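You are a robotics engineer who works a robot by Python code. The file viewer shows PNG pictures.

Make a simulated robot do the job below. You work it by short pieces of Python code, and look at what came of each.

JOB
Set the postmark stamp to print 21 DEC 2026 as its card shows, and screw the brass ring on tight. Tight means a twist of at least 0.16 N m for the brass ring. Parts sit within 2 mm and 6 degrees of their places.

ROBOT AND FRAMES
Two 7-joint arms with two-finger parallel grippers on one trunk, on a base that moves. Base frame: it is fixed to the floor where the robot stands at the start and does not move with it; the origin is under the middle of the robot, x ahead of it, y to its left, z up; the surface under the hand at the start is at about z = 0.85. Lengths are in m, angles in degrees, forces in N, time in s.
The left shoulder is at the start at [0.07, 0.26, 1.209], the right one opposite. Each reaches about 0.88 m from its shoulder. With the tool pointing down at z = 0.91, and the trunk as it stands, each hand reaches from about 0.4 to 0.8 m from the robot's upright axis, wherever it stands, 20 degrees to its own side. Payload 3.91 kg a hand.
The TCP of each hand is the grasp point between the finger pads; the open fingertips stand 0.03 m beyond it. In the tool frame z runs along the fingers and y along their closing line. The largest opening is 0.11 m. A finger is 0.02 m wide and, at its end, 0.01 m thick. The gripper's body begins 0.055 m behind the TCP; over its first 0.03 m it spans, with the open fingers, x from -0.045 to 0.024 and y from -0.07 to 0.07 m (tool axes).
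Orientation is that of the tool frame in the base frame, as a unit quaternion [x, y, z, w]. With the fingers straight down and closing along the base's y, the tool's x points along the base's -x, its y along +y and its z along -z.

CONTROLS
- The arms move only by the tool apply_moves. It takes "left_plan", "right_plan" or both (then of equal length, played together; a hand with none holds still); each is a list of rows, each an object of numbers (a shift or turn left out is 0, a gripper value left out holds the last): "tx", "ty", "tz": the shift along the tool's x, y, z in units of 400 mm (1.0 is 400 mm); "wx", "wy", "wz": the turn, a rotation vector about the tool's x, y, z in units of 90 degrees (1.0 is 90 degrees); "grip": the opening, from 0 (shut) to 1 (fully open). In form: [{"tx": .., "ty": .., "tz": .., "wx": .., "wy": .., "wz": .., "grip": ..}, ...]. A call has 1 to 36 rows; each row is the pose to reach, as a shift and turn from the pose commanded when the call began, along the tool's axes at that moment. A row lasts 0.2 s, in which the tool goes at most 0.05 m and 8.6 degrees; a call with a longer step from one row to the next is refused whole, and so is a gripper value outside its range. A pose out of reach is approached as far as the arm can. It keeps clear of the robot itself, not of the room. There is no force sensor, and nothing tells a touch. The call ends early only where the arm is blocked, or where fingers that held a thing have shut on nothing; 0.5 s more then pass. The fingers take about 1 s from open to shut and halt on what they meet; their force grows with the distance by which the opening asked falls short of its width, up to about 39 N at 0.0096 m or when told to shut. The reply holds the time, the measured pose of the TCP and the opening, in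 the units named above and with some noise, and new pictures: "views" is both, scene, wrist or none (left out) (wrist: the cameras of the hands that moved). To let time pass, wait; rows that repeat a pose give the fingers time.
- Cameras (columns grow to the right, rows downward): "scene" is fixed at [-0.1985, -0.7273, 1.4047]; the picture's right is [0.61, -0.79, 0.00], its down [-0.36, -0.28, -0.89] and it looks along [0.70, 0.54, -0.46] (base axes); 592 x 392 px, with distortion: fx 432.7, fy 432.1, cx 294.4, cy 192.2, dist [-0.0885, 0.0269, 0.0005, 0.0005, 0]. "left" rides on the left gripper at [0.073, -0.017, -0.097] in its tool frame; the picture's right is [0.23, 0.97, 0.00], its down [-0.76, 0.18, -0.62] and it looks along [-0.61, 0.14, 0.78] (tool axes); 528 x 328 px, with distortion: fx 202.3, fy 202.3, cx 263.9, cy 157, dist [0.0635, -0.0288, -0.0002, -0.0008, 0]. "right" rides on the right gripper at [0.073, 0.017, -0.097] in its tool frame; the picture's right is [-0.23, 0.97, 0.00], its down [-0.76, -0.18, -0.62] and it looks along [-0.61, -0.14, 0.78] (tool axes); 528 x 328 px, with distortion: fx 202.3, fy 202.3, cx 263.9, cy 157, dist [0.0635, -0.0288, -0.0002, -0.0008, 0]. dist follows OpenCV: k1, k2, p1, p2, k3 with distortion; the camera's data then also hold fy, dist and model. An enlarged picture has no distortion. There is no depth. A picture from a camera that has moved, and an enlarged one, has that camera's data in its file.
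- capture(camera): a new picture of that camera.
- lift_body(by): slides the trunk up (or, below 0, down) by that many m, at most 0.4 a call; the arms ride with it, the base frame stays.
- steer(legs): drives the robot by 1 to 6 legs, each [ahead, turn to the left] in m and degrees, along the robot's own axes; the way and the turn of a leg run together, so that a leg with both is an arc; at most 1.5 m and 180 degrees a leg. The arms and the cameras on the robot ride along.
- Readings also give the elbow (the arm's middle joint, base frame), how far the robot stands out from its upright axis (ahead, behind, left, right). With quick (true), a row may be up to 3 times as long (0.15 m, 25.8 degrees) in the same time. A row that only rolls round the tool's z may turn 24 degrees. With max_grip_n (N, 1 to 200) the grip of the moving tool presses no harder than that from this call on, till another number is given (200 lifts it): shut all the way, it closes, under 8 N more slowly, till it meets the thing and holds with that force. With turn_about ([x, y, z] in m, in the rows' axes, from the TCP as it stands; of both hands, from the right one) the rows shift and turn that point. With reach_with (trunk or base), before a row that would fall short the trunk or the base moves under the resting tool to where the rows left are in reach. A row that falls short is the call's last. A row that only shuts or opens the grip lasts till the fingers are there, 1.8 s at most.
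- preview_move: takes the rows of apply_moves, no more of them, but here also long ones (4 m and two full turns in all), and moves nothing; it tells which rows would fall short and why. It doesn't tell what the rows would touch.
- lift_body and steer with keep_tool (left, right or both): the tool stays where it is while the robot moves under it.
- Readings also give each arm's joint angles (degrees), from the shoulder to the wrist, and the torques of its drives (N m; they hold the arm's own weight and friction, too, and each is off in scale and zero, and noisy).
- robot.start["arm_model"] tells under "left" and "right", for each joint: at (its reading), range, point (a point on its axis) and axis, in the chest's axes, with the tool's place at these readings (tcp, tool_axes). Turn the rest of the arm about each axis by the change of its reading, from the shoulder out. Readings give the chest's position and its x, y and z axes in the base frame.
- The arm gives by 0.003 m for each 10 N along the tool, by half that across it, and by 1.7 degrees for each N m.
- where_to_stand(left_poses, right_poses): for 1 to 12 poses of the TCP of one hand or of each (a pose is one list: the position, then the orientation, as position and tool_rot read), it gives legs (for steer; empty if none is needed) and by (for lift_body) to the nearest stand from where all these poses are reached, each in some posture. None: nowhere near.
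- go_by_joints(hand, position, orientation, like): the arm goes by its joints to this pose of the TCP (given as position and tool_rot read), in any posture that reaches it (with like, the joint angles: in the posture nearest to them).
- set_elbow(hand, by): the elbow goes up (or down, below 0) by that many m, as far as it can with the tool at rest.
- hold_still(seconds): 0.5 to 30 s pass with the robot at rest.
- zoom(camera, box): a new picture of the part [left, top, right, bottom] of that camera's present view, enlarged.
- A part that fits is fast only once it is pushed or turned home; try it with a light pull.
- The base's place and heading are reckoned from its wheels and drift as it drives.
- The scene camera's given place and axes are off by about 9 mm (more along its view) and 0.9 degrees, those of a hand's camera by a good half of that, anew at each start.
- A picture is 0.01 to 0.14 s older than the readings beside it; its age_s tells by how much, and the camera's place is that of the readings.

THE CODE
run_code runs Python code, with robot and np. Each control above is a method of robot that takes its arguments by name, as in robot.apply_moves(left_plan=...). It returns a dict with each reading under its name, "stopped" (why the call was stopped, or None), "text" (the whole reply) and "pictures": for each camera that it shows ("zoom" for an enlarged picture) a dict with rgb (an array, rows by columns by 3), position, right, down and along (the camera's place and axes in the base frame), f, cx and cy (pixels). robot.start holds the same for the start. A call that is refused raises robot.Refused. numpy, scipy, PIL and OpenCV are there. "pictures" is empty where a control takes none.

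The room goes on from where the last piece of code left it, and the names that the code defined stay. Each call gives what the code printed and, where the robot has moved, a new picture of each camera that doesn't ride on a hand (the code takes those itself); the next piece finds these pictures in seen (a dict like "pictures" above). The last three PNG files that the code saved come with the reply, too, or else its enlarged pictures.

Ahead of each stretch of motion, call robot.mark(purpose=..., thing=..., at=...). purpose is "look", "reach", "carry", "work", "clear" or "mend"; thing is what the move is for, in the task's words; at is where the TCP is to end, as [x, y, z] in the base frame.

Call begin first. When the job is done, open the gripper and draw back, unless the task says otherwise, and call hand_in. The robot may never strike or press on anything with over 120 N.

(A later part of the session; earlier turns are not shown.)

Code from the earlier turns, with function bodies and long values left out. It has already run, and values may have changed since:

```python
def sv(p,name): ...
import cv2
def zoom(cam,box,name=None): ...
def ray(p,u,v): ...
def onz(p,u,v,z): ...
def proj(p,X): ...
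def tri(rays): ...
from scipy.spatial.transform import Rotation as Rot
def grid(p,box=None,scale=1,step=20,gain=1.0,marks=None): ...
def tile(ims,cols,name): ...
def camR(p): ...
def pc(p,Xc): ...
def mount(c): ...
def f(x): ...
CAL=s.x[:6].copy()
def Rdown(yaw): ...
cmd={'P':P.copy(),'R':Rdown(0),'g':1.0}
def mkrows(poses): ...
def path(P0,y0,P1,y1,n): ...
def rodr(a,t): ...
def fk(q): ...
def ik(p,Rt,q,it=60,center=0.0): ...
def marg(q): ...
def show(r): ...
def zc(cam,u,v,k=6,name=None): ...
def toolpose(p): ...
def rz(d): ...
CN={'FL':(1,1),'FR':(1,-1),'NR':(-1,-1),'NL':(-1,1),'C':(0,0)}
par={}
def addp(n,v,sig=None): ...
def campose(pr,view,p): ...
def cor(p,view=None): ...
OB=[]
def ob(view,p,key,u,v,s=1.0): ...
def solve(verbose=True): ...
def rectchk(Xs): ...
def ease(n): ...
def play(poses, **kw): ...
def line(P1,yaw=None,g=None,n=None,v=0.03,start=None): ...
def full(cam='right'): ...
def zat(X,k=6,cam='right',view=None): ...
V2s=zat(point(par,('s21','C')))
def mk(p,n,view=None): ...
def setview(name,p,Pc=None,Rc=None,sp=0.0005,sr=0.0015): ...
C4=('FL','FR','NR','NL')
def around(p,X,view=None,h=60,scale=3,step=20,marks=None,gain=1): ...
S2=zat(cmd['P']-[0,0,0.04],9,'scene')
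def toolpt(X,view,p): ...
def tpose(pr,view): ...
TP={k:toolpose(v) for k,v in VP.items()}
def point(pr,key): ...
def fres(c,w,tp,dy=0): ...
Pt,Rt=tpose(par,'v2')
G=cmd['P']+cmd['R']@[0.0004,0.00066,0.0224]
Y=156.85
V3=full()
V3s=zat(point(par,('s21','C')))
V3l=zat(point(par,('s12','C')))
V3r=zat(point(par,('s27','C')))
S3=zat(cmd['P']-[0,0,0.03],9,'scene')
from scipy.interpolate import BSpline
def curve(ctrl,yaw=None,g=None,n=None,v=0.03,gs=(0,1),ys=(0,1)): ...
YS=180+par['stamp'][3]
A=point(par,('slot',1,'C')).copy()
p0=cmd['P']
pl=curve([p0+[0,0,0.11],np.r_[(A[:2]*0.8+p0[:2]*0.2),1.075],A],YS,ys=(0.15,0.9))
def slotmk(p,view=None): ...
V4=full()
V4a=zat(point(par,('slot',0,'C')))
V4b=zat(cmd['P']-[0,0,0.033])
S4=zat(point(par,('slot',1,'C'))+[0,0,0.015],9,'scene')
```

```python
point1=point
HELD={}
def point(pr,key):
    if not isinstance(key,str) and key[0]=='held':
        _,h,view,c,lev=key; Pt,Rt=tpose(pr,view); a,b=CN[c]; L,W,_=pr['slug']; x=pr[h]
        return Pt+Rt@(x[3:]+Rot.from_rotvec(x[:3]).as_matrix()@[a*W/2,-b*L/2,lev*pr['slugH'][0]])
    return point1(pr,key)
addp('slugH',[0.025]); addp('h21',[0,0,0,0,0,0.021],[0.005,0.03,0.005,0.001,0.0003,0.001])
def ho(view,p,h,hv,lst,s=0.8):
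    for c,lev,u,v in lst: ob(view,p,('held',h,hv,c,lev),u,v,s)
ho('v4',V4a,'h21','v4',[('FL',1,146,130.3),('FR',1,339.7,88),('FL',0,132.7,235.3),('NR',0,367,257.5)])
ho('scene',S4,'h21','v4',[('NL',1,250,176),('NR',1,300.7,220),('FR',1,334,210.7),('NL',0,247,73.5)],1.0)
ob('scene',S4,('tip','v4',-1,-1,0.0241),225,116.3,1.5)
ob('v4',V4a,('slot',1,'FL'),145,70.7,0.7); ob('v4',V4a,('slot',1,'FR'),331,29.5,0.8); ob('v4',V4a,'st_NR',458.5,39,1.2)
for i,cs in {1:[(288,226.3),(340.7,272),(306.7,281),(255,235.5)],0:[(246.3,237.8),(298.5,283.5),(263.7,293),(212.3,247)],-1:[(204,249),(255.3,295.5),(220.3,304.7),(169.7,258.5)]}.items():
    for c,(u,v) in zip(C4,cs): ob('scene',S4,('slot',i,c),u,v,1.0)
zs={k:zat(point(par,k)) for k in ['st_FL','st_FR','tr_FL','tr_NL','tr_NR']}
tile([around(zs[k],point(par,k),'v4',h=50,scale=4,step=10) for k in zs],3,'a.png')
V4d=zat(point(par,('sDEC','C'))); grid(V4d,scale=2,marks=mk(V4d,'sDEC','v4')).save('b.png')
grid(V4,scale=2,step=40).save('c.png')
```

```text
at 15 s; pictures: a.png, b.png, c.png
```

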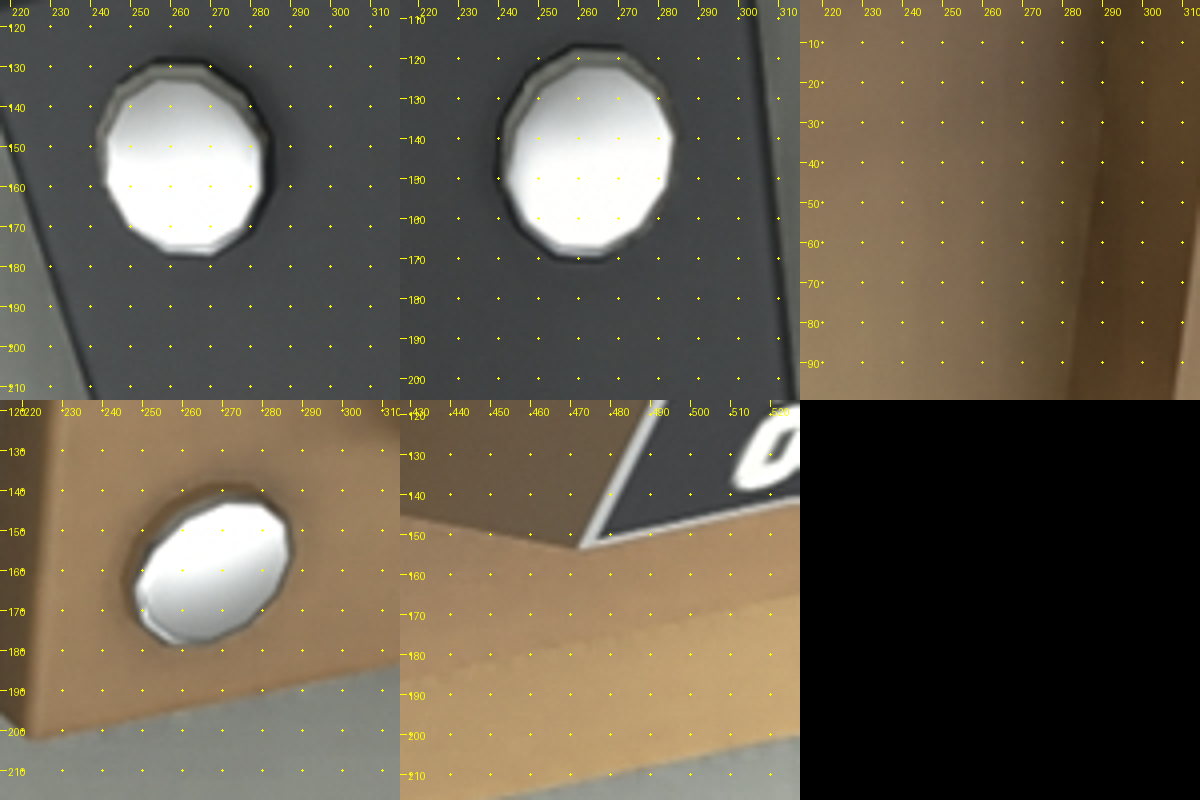

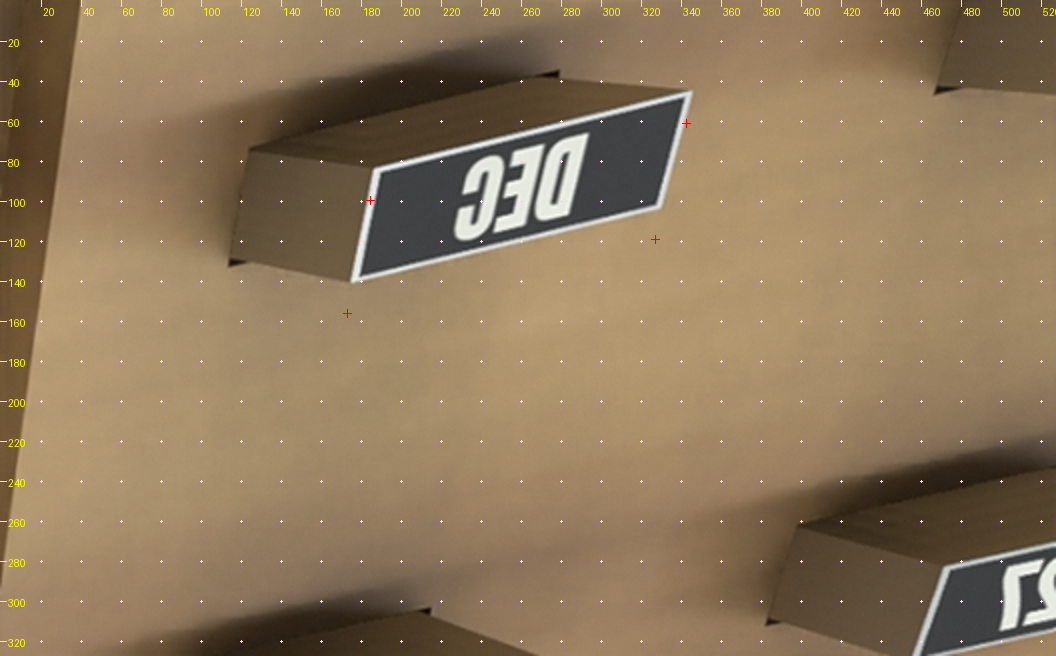

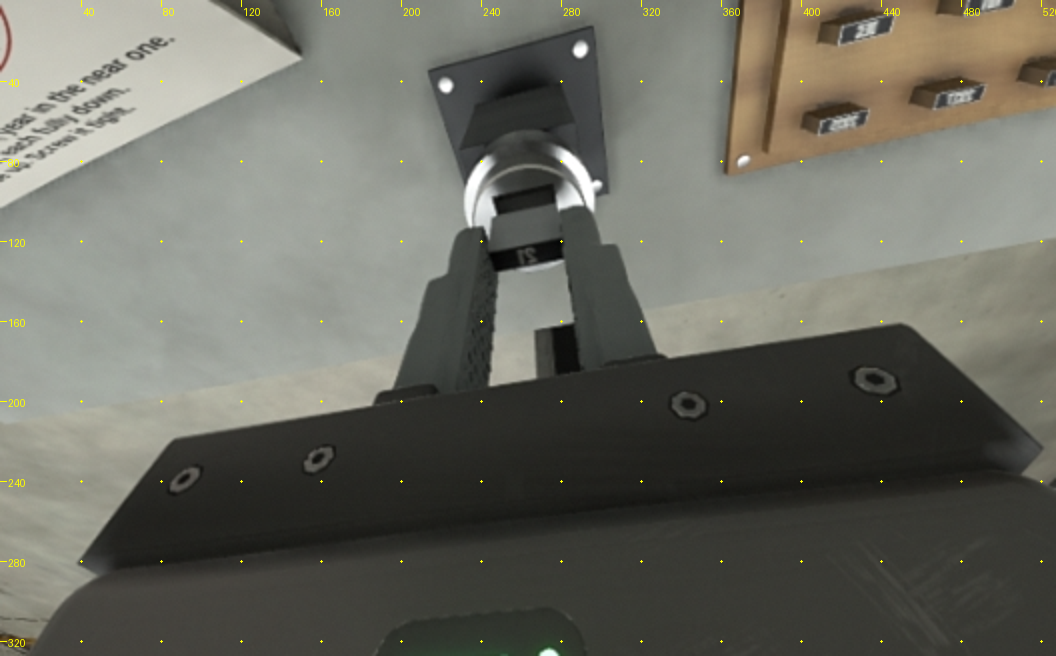

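```python
for k,(u,v) in {'st_FL':(263.3,154.3),'st_FR':(263.2,144.7),'tr_NL':(268.3,160.5)}.items(): ob('v4',zs[k],k,u,v,0.8)
for c,(u,v) in zip(C4,[(186,83.5),(345.7,44),(329.7,103),(174.3,140.7)]): ob('v4',V4d,('sDEC',c),u,v,0.7)
def setview(name,p,Pc=None,Rc=None,sp=0.0008,sr=0.0025):
    Pt,Rt=toolpose(p); Pc=cmd['P'] if Pc is None else Pc; Rc=cmd['R'] if Rc is None else Rc
    m=0.4*np.r_[Rot.from_matrix(Rc@Rt.T).as_rotvec(),Pc-Pt]
    addp(name,m,[sr]*3+[sp]*3); TP[name]=(Pt,Rt)
setview('v4',V4)
solve(False); solve(['cal','stamp','slot','slug','slugH','h21','v4','v3','sDEC','s2026','ring'])
def ypr(Rr): return Rot.from_matrix(Rr@np.diag([-1.,1,-1])).as_euler('ZYX',degrees=True).round(2)
def report(h,view,i):
    Pt,Rt=tpose(par,view); print('tool-cmd mm',((Pt-cmd['P'])*1000).round(2),ypr(Rt))
    Rs=rz(par['stamp'][3]); c=point(par,('slot',i,'C'))
    o=[Rs.T@(point(par,('held',h,view,'C',l))-c) for l in (1,0)]
    print('bottom',(o[0]*1000).round(2),'top',(o[1]*1000).round(2),'slug ypr',ypr(Rt@Rot.from_rotvec(par[h][:3]).as_matrix()),'slot yaw',180+par['stamp'][3])
    return o
o=report('h21','v4',1)
print(tpose(par,'v3')[0]-G,ypr(tpose(par,'v3')[1]))
```

```text
cal [-0.0106 -0.0006 -0.0096 -0.0057 -0.0032  0.0001] +- [0.0011 0.0015 0.0011 0.0002 0.0002 0.0003]
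stamp [  0.4032  -0.2044   0.9789 -22.9776] +- [0.0004 0.0005 0.0004 0.153 ]
slot [0.0257 0.0088 0.011 ] +- [0.0001 0.0001 0.    ]
slug [0.025  0.0085 0.8857] +- [0.0001 0.     0.0004]
sDEC [  0.3511  -0.3779 -23.03  ] +- [0.0004 0.0004 0.211 ]
s2026 [  0.2626  -0.4707 -23.2131] +- [0.0004 0.0004 0.4478]
ring [ 0.5147 -0.4239  0.8782] +- [0.0008 0.0005 0.0007]
v3 [-0.0001 -0.0022  0.001   0.0003 -0.0017  0.0002] +- [0.0013 0.0015 0.0011 0.0003 0.0003 0.0003]
v4 [ 0.0008 -0.0011  0.0004 -0.0006  0.0003  0.0012] +- [0.0017 0.0015 0.0011 0.0005 0.0005 0.0004]
slugH [0.0262] +- [0.0002]
h21 [-0.0008  0.0098  0.0014  0.0002 -0.0002  0.0207] +- [0.0033 0.0058 0.0034 0.0002 0.0001 0.0003]
rms 0.43805064364245533
  out v4 ('held', 'h21', 'v4', 'NR', 0) [ 2.4 -0.7]
finger [-0.2 -0.3 -0.2 -0.  -0.2 -0.4  0.9 -0.2  0.4 -0.6 -0.7  0.7 -0.2  0.6 -1.1  1.   0.   0.4]
tool-cmd mm [-1.07  0.21 -0.16] [156.83  -0.21   0.07]
bottom [-1.21 -0.24 16.  ] top [-1.37 -0.19 42.21] slug ypr [156.75   0.35   0.11] slot yaw 157.0223992303838
[-0.00035482  0.00004142 -0.0005749 ] [156.87  -0.05  -0.01]
at 15 s; pictures: none, as the robot has not moved
```

```python
Rs=rz(par['stamp'][3])
B=cmd['P']+Rs@[0.0010,0.00024,-0.0125]
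robot.mark(purpose='carry',thing='day slug 21',at=[float(x) for x in B])
r=play(line(B,157.2,n=3))
def hmk(p,view,h,hv,lst): return [proj(cor(p,view),point(par,('held',h,hv,c,l))) for c,l in lst]
def look(view,h,i):
    global Va,Sa
    V=full(); setview(view,V)
    Va=zc('right',263,112); Sa=zc('scene',288,204,9)
    grid(Va,[60,0,460,328],scale=4,marks=[proj(cor(Va,view),point(par,('slot',i,c))) for c in ('FL','FR')]+hmk(Va,view,h,view,[('FL',1),('FR',1),('FL',0),('NR',0)]),gain=1.5).save('a.png')
    grid(Sa,[130,60,460,330],scale=4,marks=hmk(Sa,'scene',h,view,[('NL',1),('NR',1),('FR',1),('NL',0)]),gain=1.3).save('b.png')
    return Va,Sa
V5a,S5=look('v5','h21',1)
```

```text
cmd [ 0.4139 -0.2088  1.0295] 157.2
t 16.2 stopped None P [0.4135, -0.2086, 1.0296] gap 0.0241
 ypr [157.27  -0.22   0.05] q [93.3, 29.7, -116.0, 122.4, -67.7, -10.0, 22.6] tau [26.35, 0.22, 7.71, 1.1, -0.07, 0.05, -0.08] chest [0.0003, -0.0011, 1.3813]
at 16 s; pictures: scene, a.png, b.png
```

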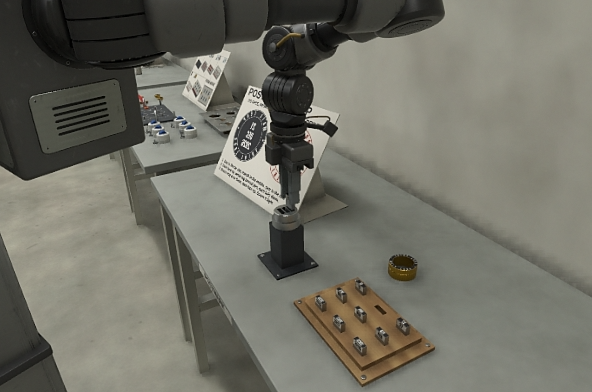

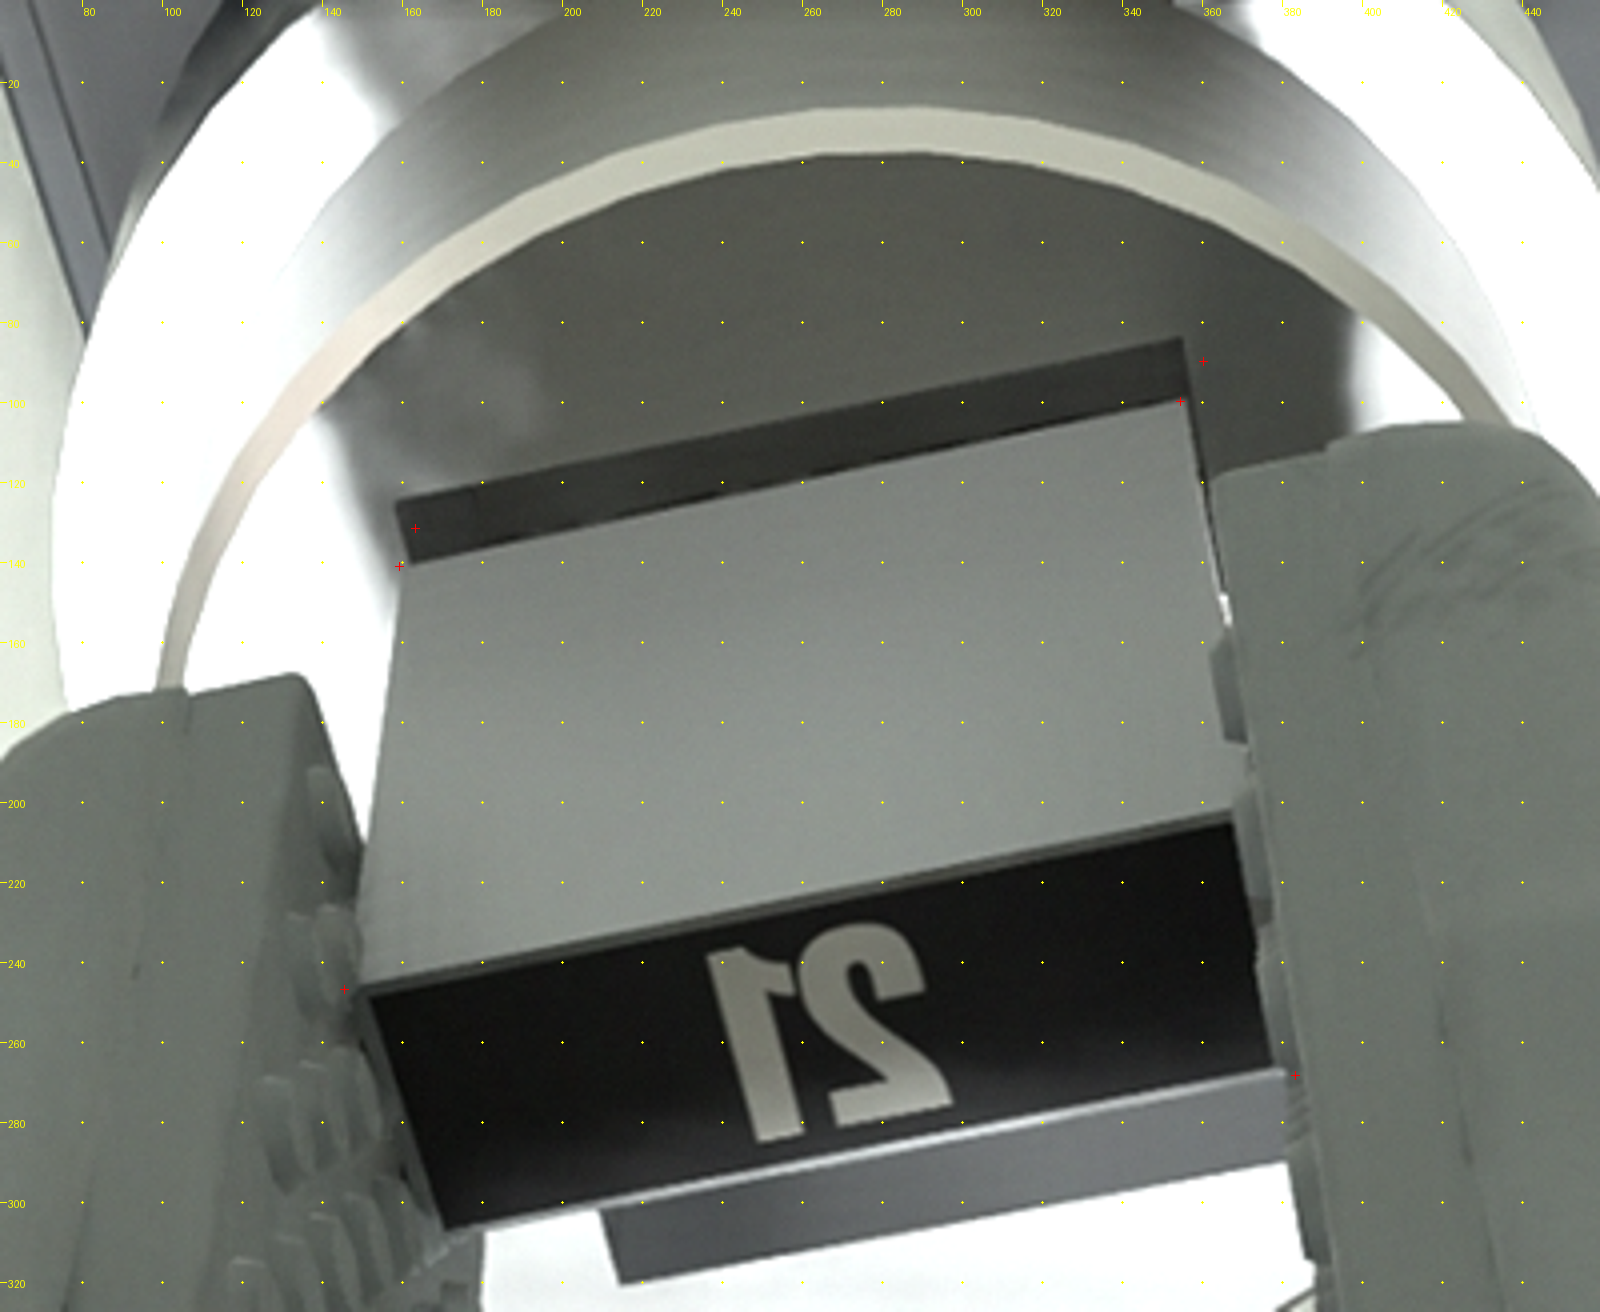

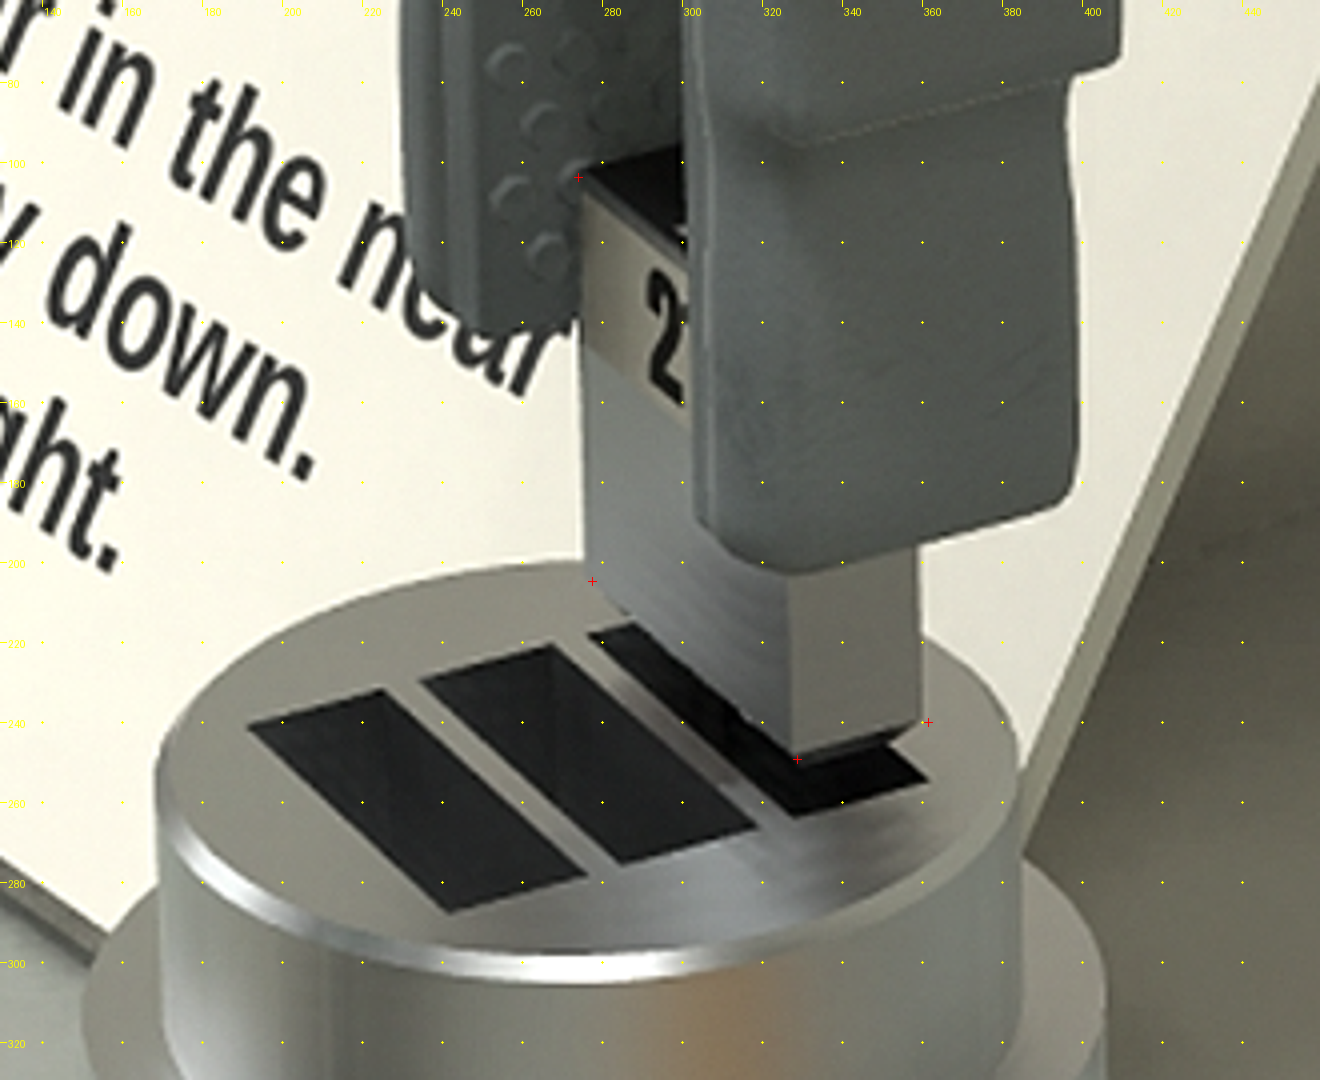

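```python
OB[:]=[o for o in OB if o[2]!=('held','h21','v4','NR',0)]
ob('v5',V5a,('slot',1,'FL'),157.7,124.2,0.7); ob('v5',V5a,('slot',1,'FR'),355,83.5,0.7); ob('v5',V5a,('slot',-1,'NL'),214.3,321,0.7)
ho('v5',V5a,'h21','v5',[('FR',1,354.3,98.7),('FL',0,146.5,246)])
ho('scene',S5,'h21','v5',[('NL',1,275.7,203.3),('NR',1,327,247.7),('FR',1,360.3,238.7),('NL',0,273,101.5)],1.0)
solve(['h21','v5','stamp','slot']); o=report('h21','v5',1)
```

```text
stamp [  0.4034  -0.2043   0.9788 -23.071 ] +- [0.0004 0.0005 0.0004 0.1344]
slot [0.0257 0.0088 0.011 ] +- [0.0001 0.0001 0.    ]
h21 [ 0.0045  0.0048 -0.0014  0.0004 -0.      0.0206] +- [0.003  0.0046 0.0035 0.0001 0.0001 0.0003]
v5 [-0.0005 -0.0012  0.0015 -0.0005 -0.0005  0.0009] +- [0.0023 0.0024 0.0022 0.0004 0.0004 0.0004]
rms 0.3925437878105721
finger [-0.2 -0.2 -0.2  0.  -0.2 -0.5  0.9 -0.3  0.5 -0.6 -0.7  0.7 -0.1  0.7 -1.   1.   0.1  0.5]
tool-cmd mm [-1.01  0.3   0.23] [157.31  -0.13   0.03]
bottom [-0.22 -0.04  4.13] top [-0.29 -0.15 30.37] slug ypr [157.38   0.15  -0.23] slot yaw 156.92900850860127
at 16 s; pictures: none, as the robot has not moved
```

```python
B=cmd['P']+Rs@[0.00022,0.00005,-0.0195]
robot.mark(purpose='carry',thing='day slug 21',at=[float(x) for x in B])
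r=play(line(B,157.0,n=6))
V6a,S6=look('v6','h21',1)
```

```text
cmd [ 0.4141 -0.2089  1.01  ] 157.0
t 17.7 stopped None P [0.414, -0.2093, 1.0107] gap 0.0241
 ypr [157.27  -0.22   0.05] q [90.9, 29.5, -116.6, 120.4, -66.8, -11.9, 20.9] tau [24.95, -0.6, 7.77, 0.47, 0.03, -0.27, -0.09] chest [-0.0002, 0.0003, 1.3814]
at 18 s; pictures: scene, a.png, b.png
```

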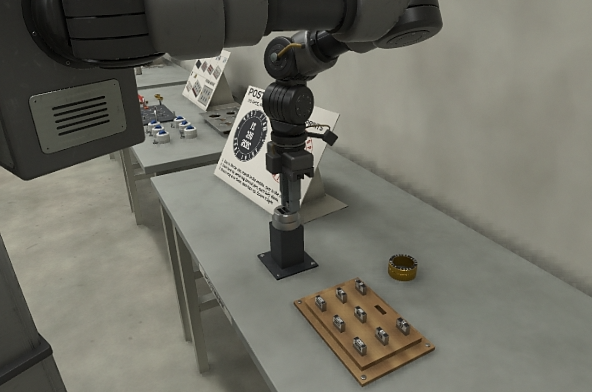

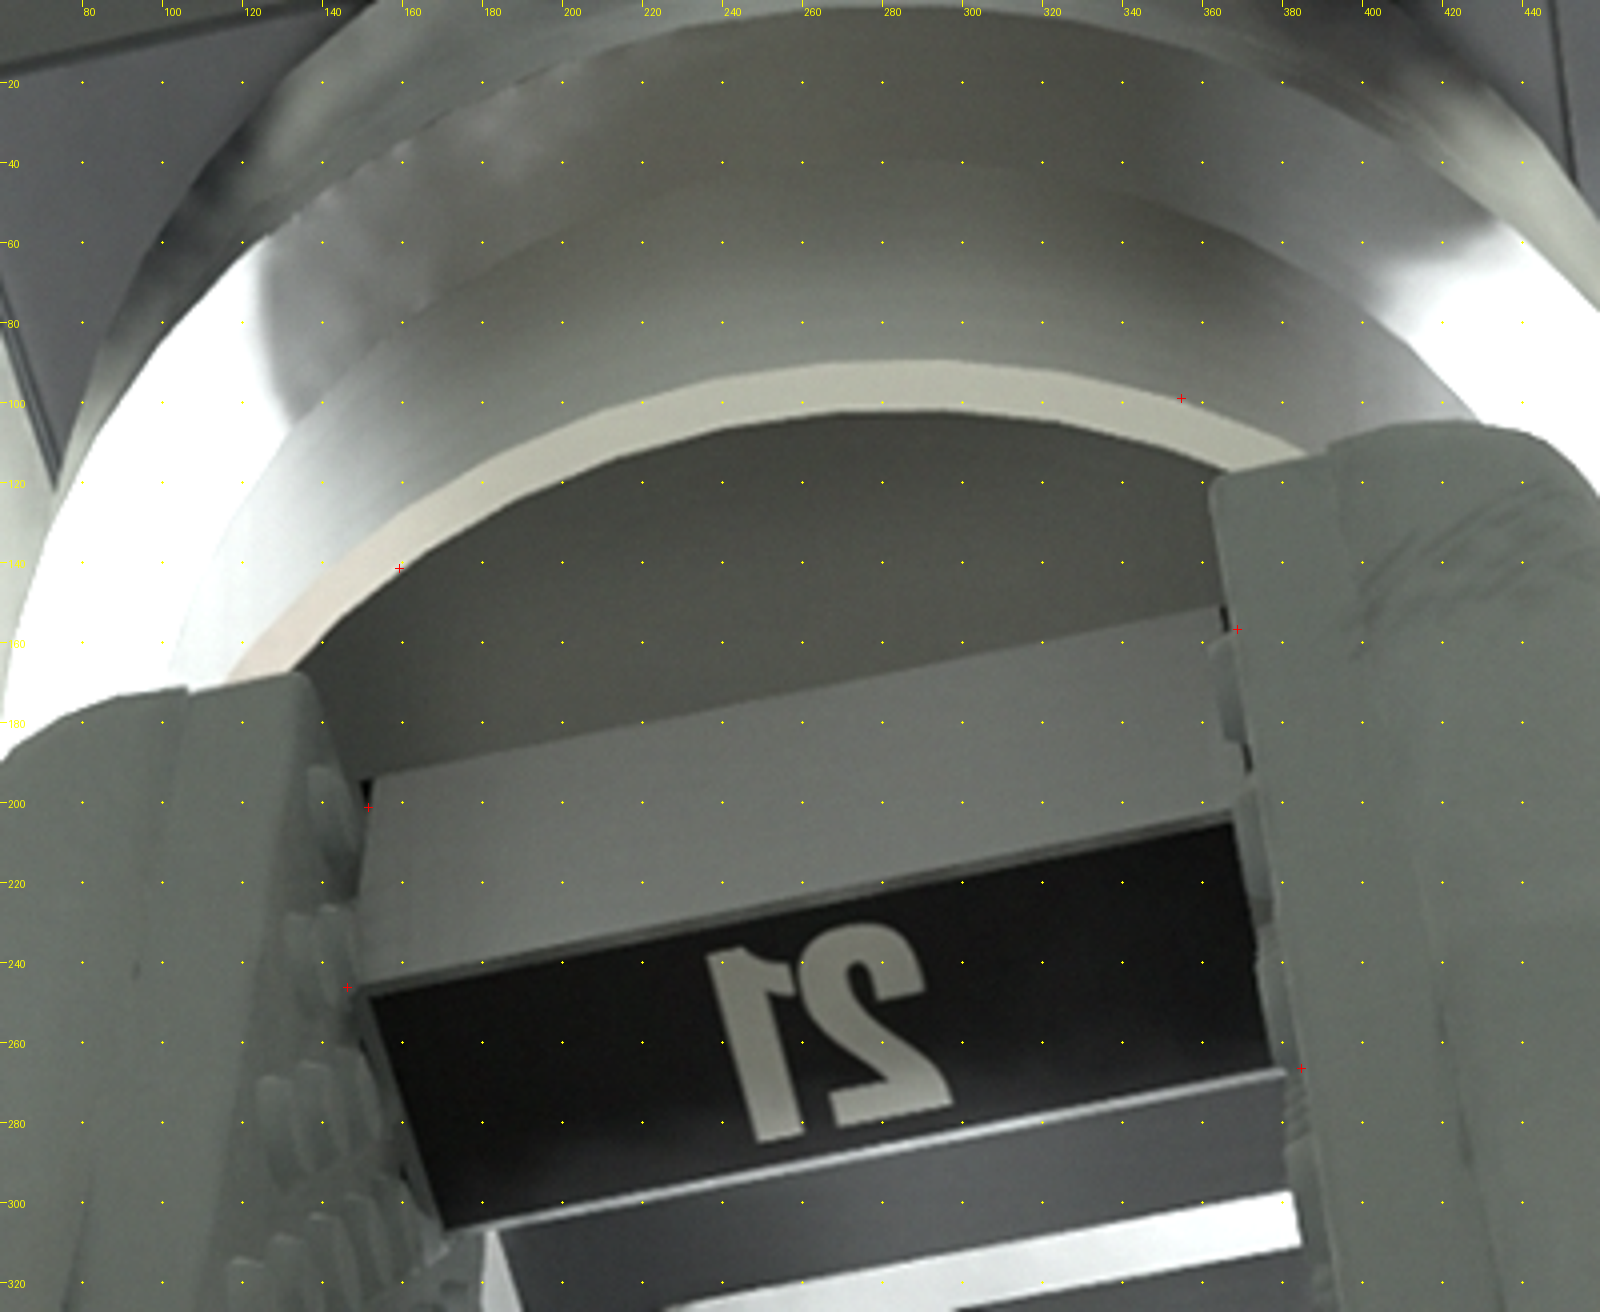

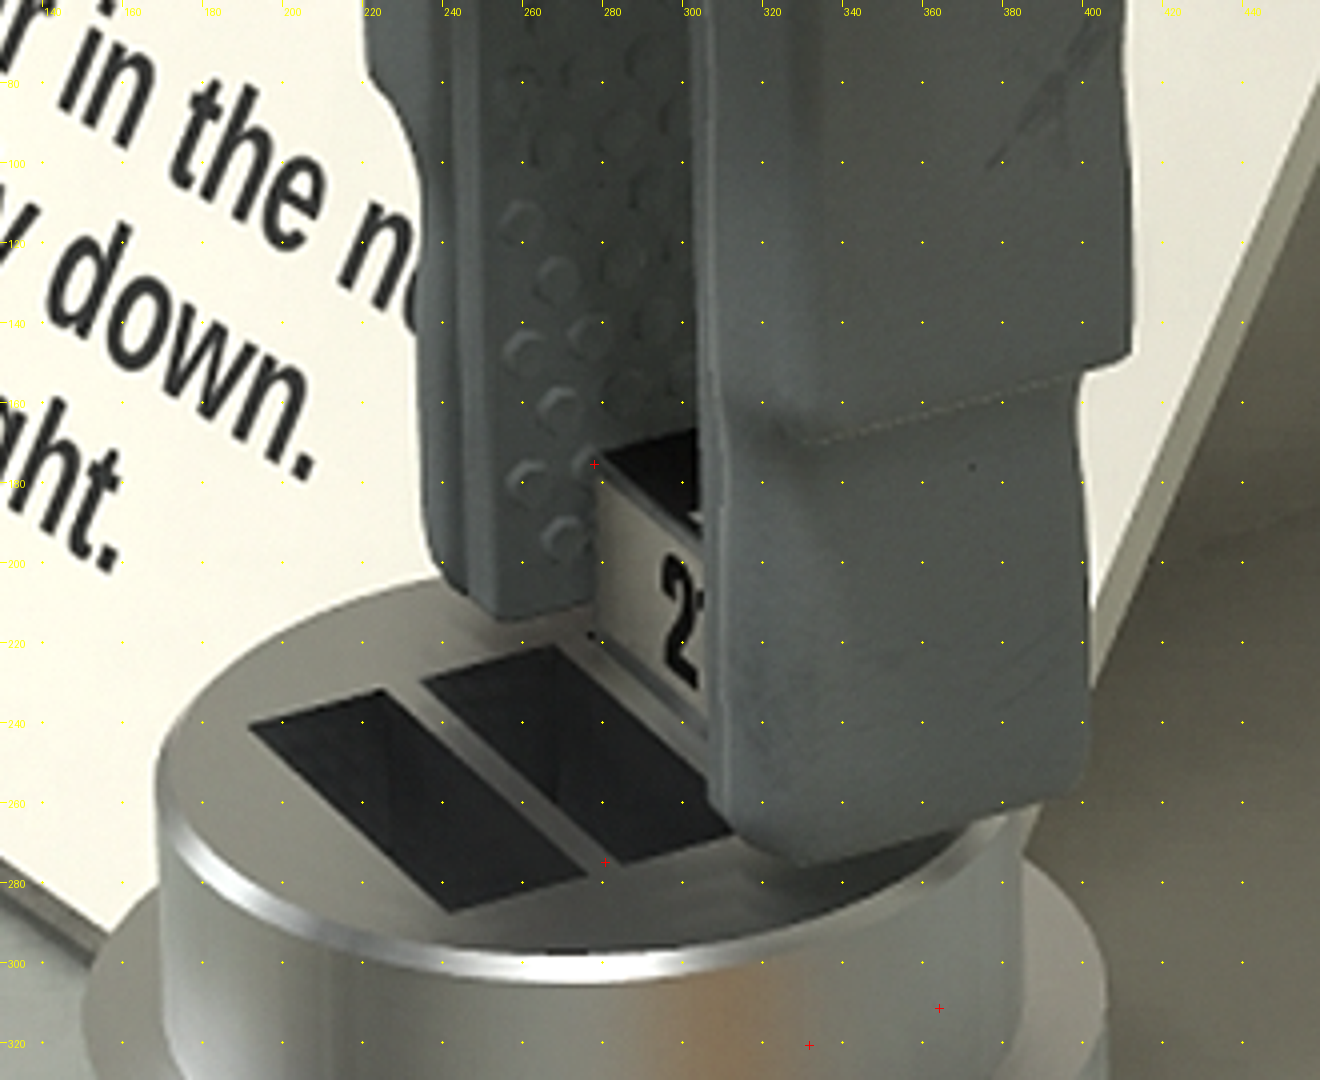

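```python
B=cmd['P']-[0,0,0.0015]; B21=B.copy()
robot.mark(purpose='work',thing='day slug 21',at=[float(x) for x in B])
r=play([(B,157.0,None)])
S7=zc('scene',288,204,9)
tile([grid(S6,[230,140,330,240],6,10,gain=1.5),grid(S7,[230,140,330,240],6,10,gain=1.5)],2,'a.png')
def shift(pa,pb,box,m=14):
    x0,y0,x1,y1=box; A=cv2.cvtColor(np.asarray(pa['rgb']).astype('uint8'),cv2.COLOR_RGB2GRAY); Bm=cv2.cvtColor(np.asarray(pb['rgb']).astype('uint8'),cv2.COLOR_RGB2GRAY)
    up=lambda I: cv2.resize(I,None,fx=5,fy=5,interpolation=cv2.INTER_CUBIC)
    M=cv2.matchTemplate(up(Bm[y0-m:y1+m,x0-m:x1+m]),up(A[y0:y1,x0:x1]),cv2.TM_CCOEFF_NORMED); _,mx,_,l=cv2.minMaxLoc(M)
    return np.array(l)/5-m,mx
print(shift(S6,S7,[280,180,304,232]))
```

```text
cmd [ 0.4141 -0.2089  1.0085] 157.0
t 18.0 stopped None P [0.414, -0.2092, 1.0106] gap 0.0241
 ypr [157.27  -0.09   0.13] q [90.9, 29.4, -116.6, 120.3, -66.8, -12.0, 20.8] tau [22.66, 0.19, 6.25, 0.8, 0.11, -0.11, 0.01] chest [-0.0005, 0.0002, 1.3814]
(array([-0.2, -0.2]), 0.9952890872955322)
at 18 s; pictures: scene, a.png
```

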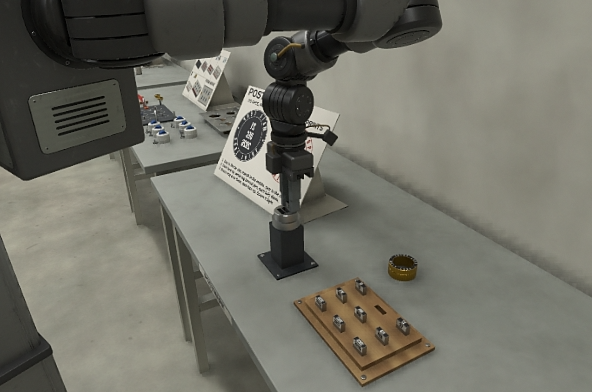

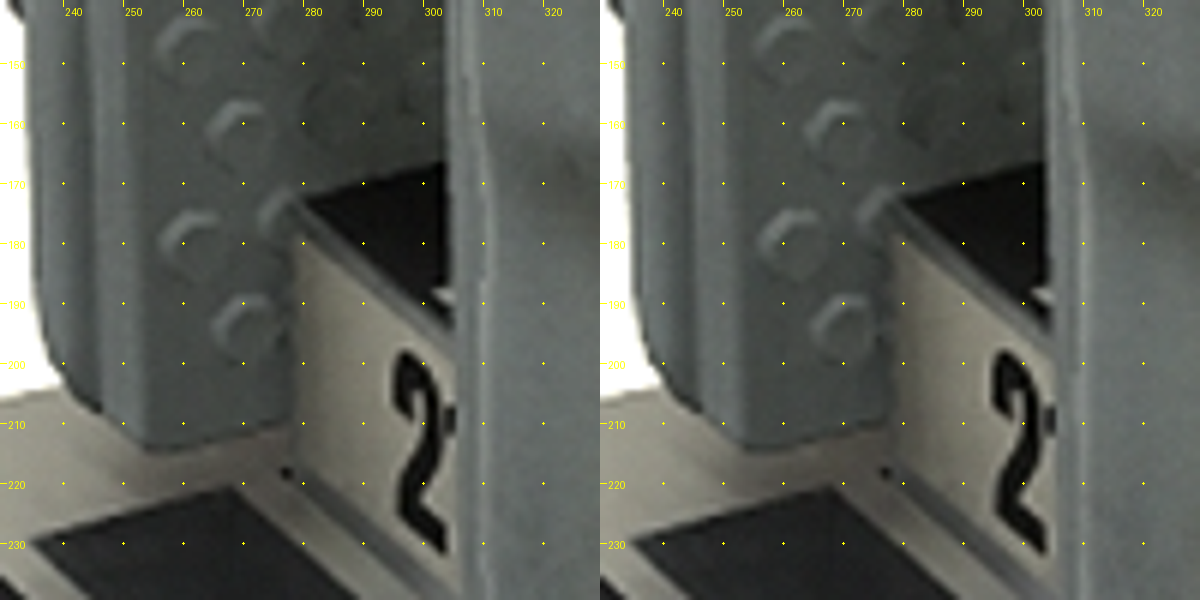

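```python
g40=0.04/0.11
def release_and_reach(thing0,thing1,name,du=-0.0046):
    p0=cmd['P']+[0,0,0.0025]
    robot.mark(purpose='clear',thing=thing0,at=[float(x) for x in p0])
    play([(p0,cmd['yaw'],None),(p0,cmd['yaw'],g40)])
    s=par[name]; Gp=np.r_[s[:2],par['slug'][2]+0.0212]+rz(s[2])@[du,0,0]
    robot.mark(purpose='reach',thing=thing1,at=[float(x) for x in Gp])
    pl=curve([p0+[0,0,0.045],np.r_[Gp[:2],1.03],Gp+[0,0,0.03],Gp],180+s[2],v=0.024)
    print(np.array([p[0] for p in pl]).round(3))
    play(pl); return Gp
GD=release_and_reach('day slug 21','month slug DEC','sDEC')
V7=full(); setview('v7',V7); V7s=zat(point(par,('sDEC','C'))); S8=zat(cmd['P']-[0,0,0.03],9,'scene')
def tipmk(p,view,gap): return [proj(cor(p,'scene'),point(par,('tip',view,a,b,gap))) for a in (-1,1) for b in (-1,1)]
grid(V7s,scale=3,marks=mk(V7s,'sDEC','v7'),gain=1.3).save('a.png'); grid(S8,scale=3,marks=mk(S8,'sDEC','scene')+tipmk(S8,'v7',0.04),gain=1.3).save('b.png')
S9=zc('scene',288,204,9,'c.png')
```

```text
cmd [ 0.4141 -0.2089  1.011 ] 157.0
t 18.9 stopped None P [0.4141, -0.2092, 1.0105] gap 0.0402
 ypr [156.82  -0.09   0.14] q [90.8, 29.5, -116.5, 120.4, -66.8, -12.1, 21.5] tau [25.74, 0.33, 7.54, 1.4, -0.11, 0.15, -0.03] chest [0.0, 0.0003, 1.3813]
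[[ 0.414 -0.21   1.021]
 [ 0.41  -0.218  1.034]
 [ 0.403 -0.236  1.044]
 [ 0.393 -0.261  1.046]
 [ 0.382 -0.288  1.044]
 [ 0.371 -0.317  1.038]
 [ 0.359 -0.345  1.028]
 [ 0.35  -0.368  1.009]
 [ 0.347 -0.376  0.981]
 [ 0.347 -0.376  0.955]
 [ 0.347 -0.376  0.933]
 [ 0.347 -0.376  0.916]
 [ 0.347 -0.376  0.907]]
cmd [ 0.347  -0.3761  0.9068] 156.94
t 21.9 stopped None P [0.3461, -0.3776, 0.9066] gap 0.0402
 ypr [156.93  -0.22   0.05] q [77.3, 56.2, -124.0, 116.2, -51.2, -24.6, -13.4] tau [19.5, 3.24, 5.95, 2.84, -0.04, 0.07, -0.08] chest [0.0008, -0.0002, 1.3807]
at 22 s; pictures: scene, a.png, b.png, c.png
```

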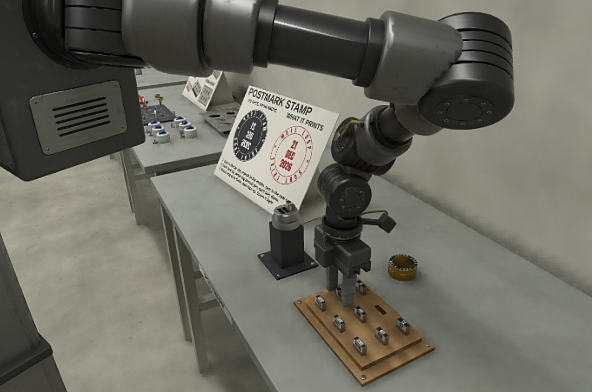

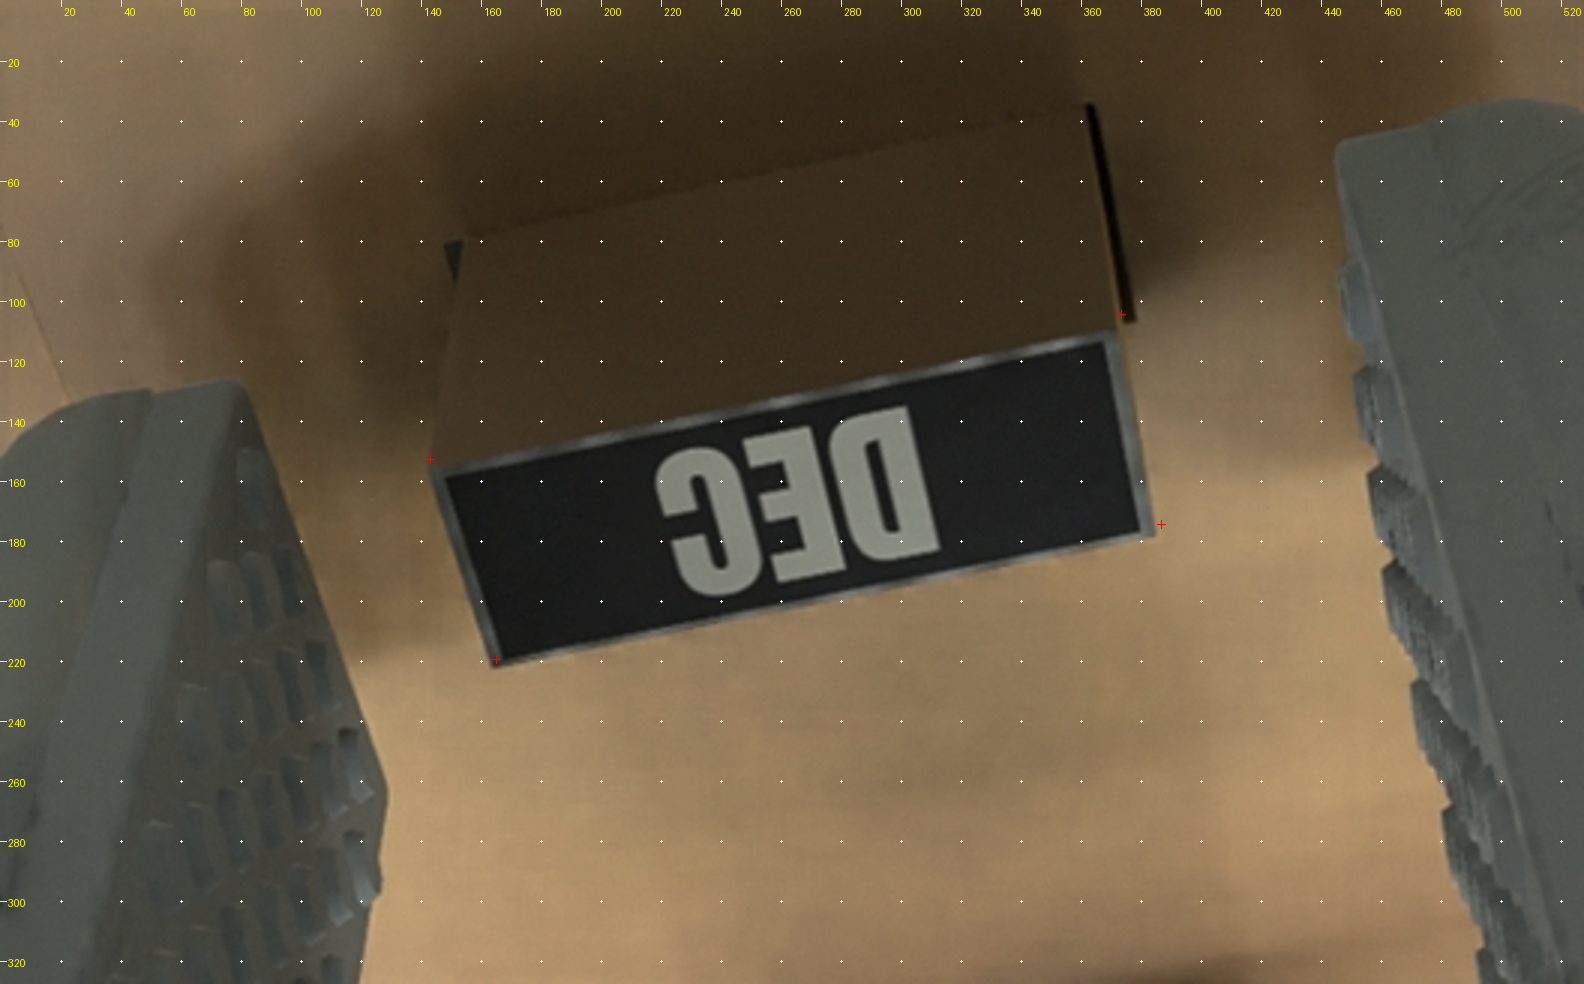

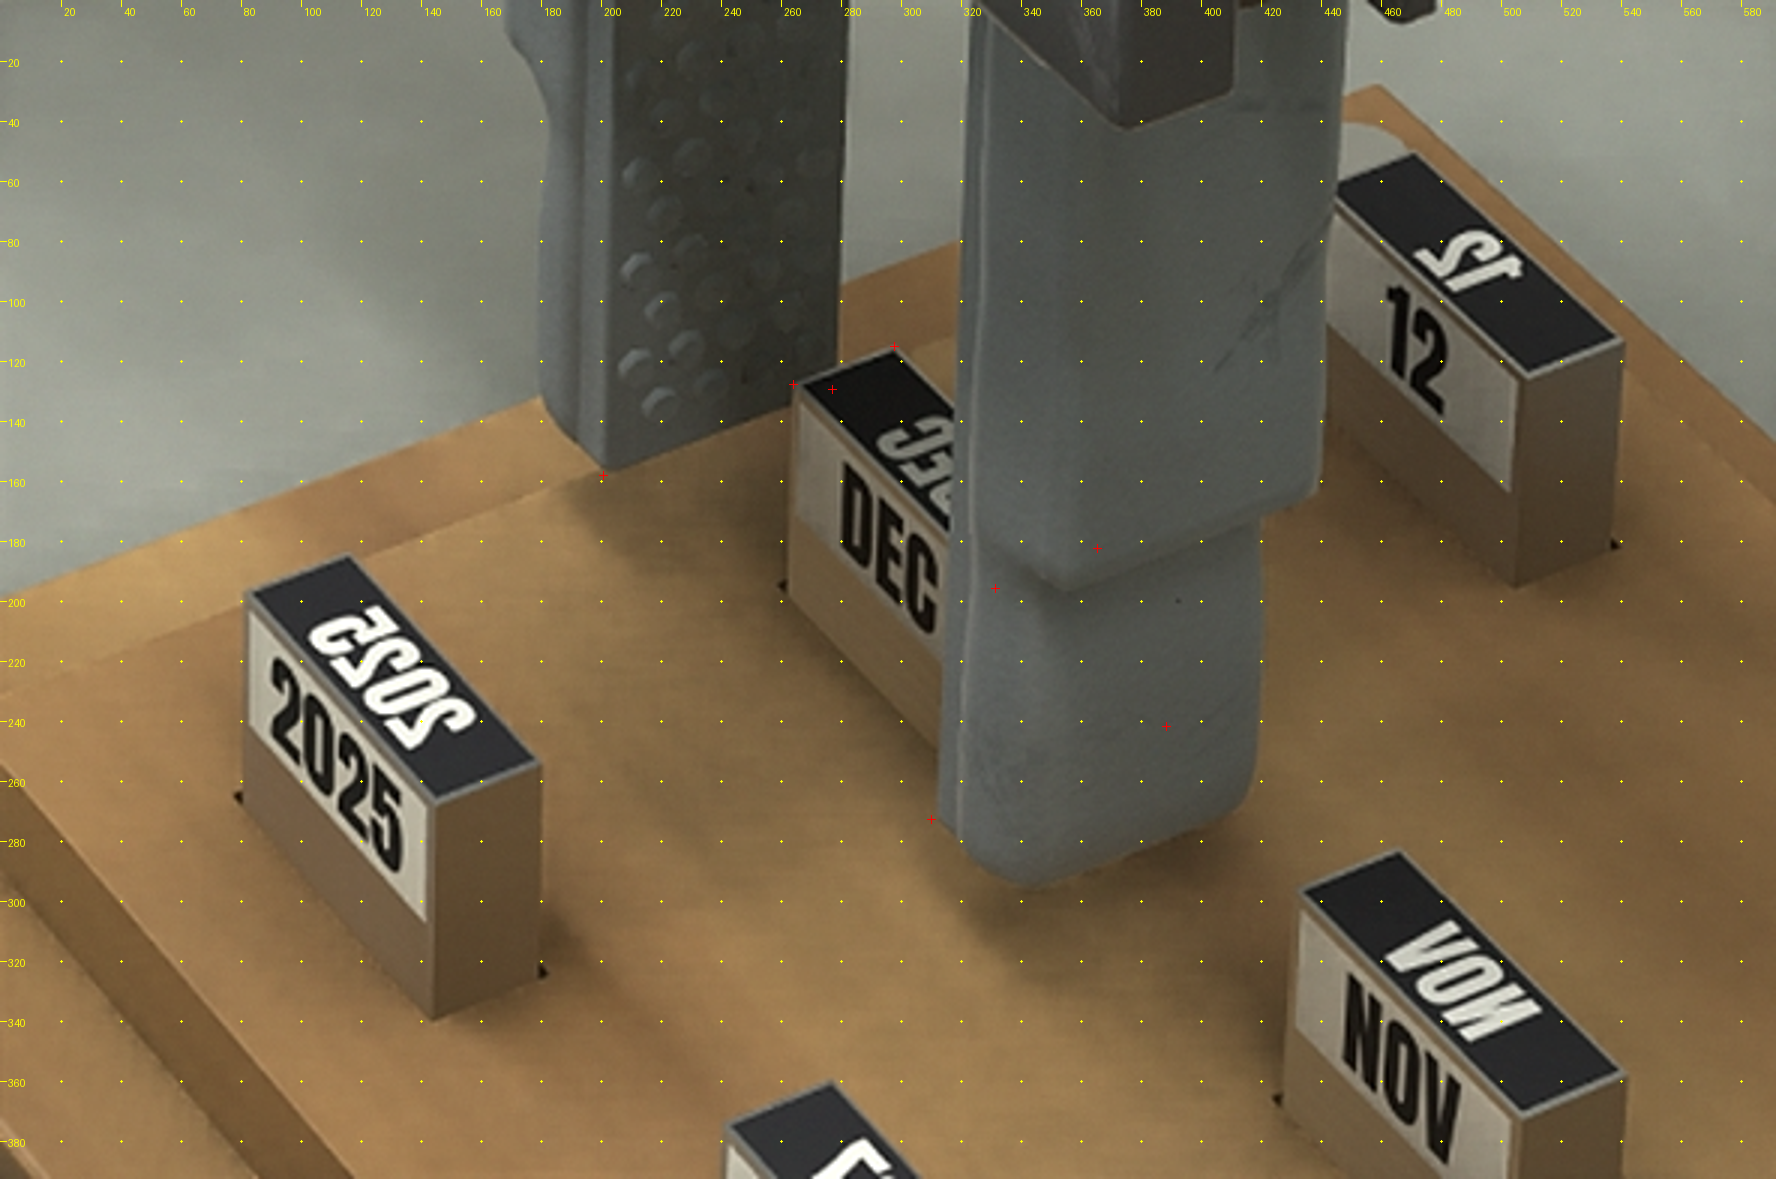

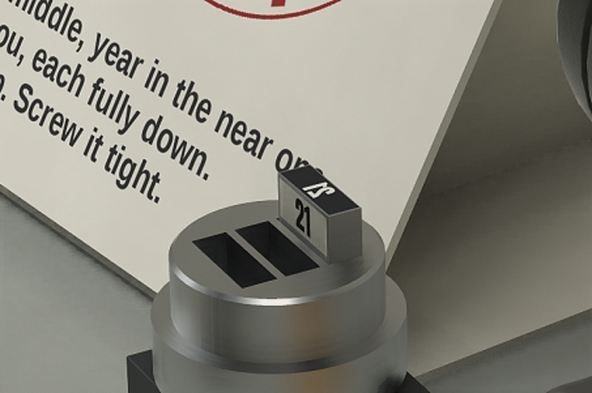

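```python
for c,(u,v) in zip(C4,[(142,156),(371.3,108.8),(384.5,178),(163.5,222.7)]): ob('v7',V7s,('sDEC',c),u,v,0.8)
ob('scene',S8,('tip','v7',-1,-1,0.0402),202.5,156.7,1.2); ob('scene',S8,('tip','v7',-1,1,0.0402),312.3,272,1.5)
ob('scene',S8,('sDEC','FL'),298,115,1.2); ob('scene',S8,('sDEC','NL'),264,127.5,1.2)
solve(['v7','sDEC'])
Pt,Rt=tpose(par,'v7'); print(Pt-cmd['P'],ypr(Rt),Rt.T@(point(par,('sDEC','C'))-Pt))
```

```text
sDEC [  0.3512  -0.3778 -23.128 ] +- [0.0003 0.0003 0.1673]
v7 [ 0.001  -0.0014  0.0017  0.0006 -0.0004  0.0006] +- [0.0024 0.0025 0.0022 0.0003 0.0003 0.0004]
rms 0.3878162492052651
finger [-0.2 -0.2 -0.2  0.1 -0.3 -0.5  0.9 -0.3  0.4 -0.6 -0.7  0.7 -0.2  0.7 -1.   1.   0.1  0.5]
[-0.00022513 -0.00040832 -0.00049848] [156.83  -0.09   0.08] [ 0.00461873 -0.00054858  0.02072083]
at 22 s; pictures: none, as the robot has not moved
```

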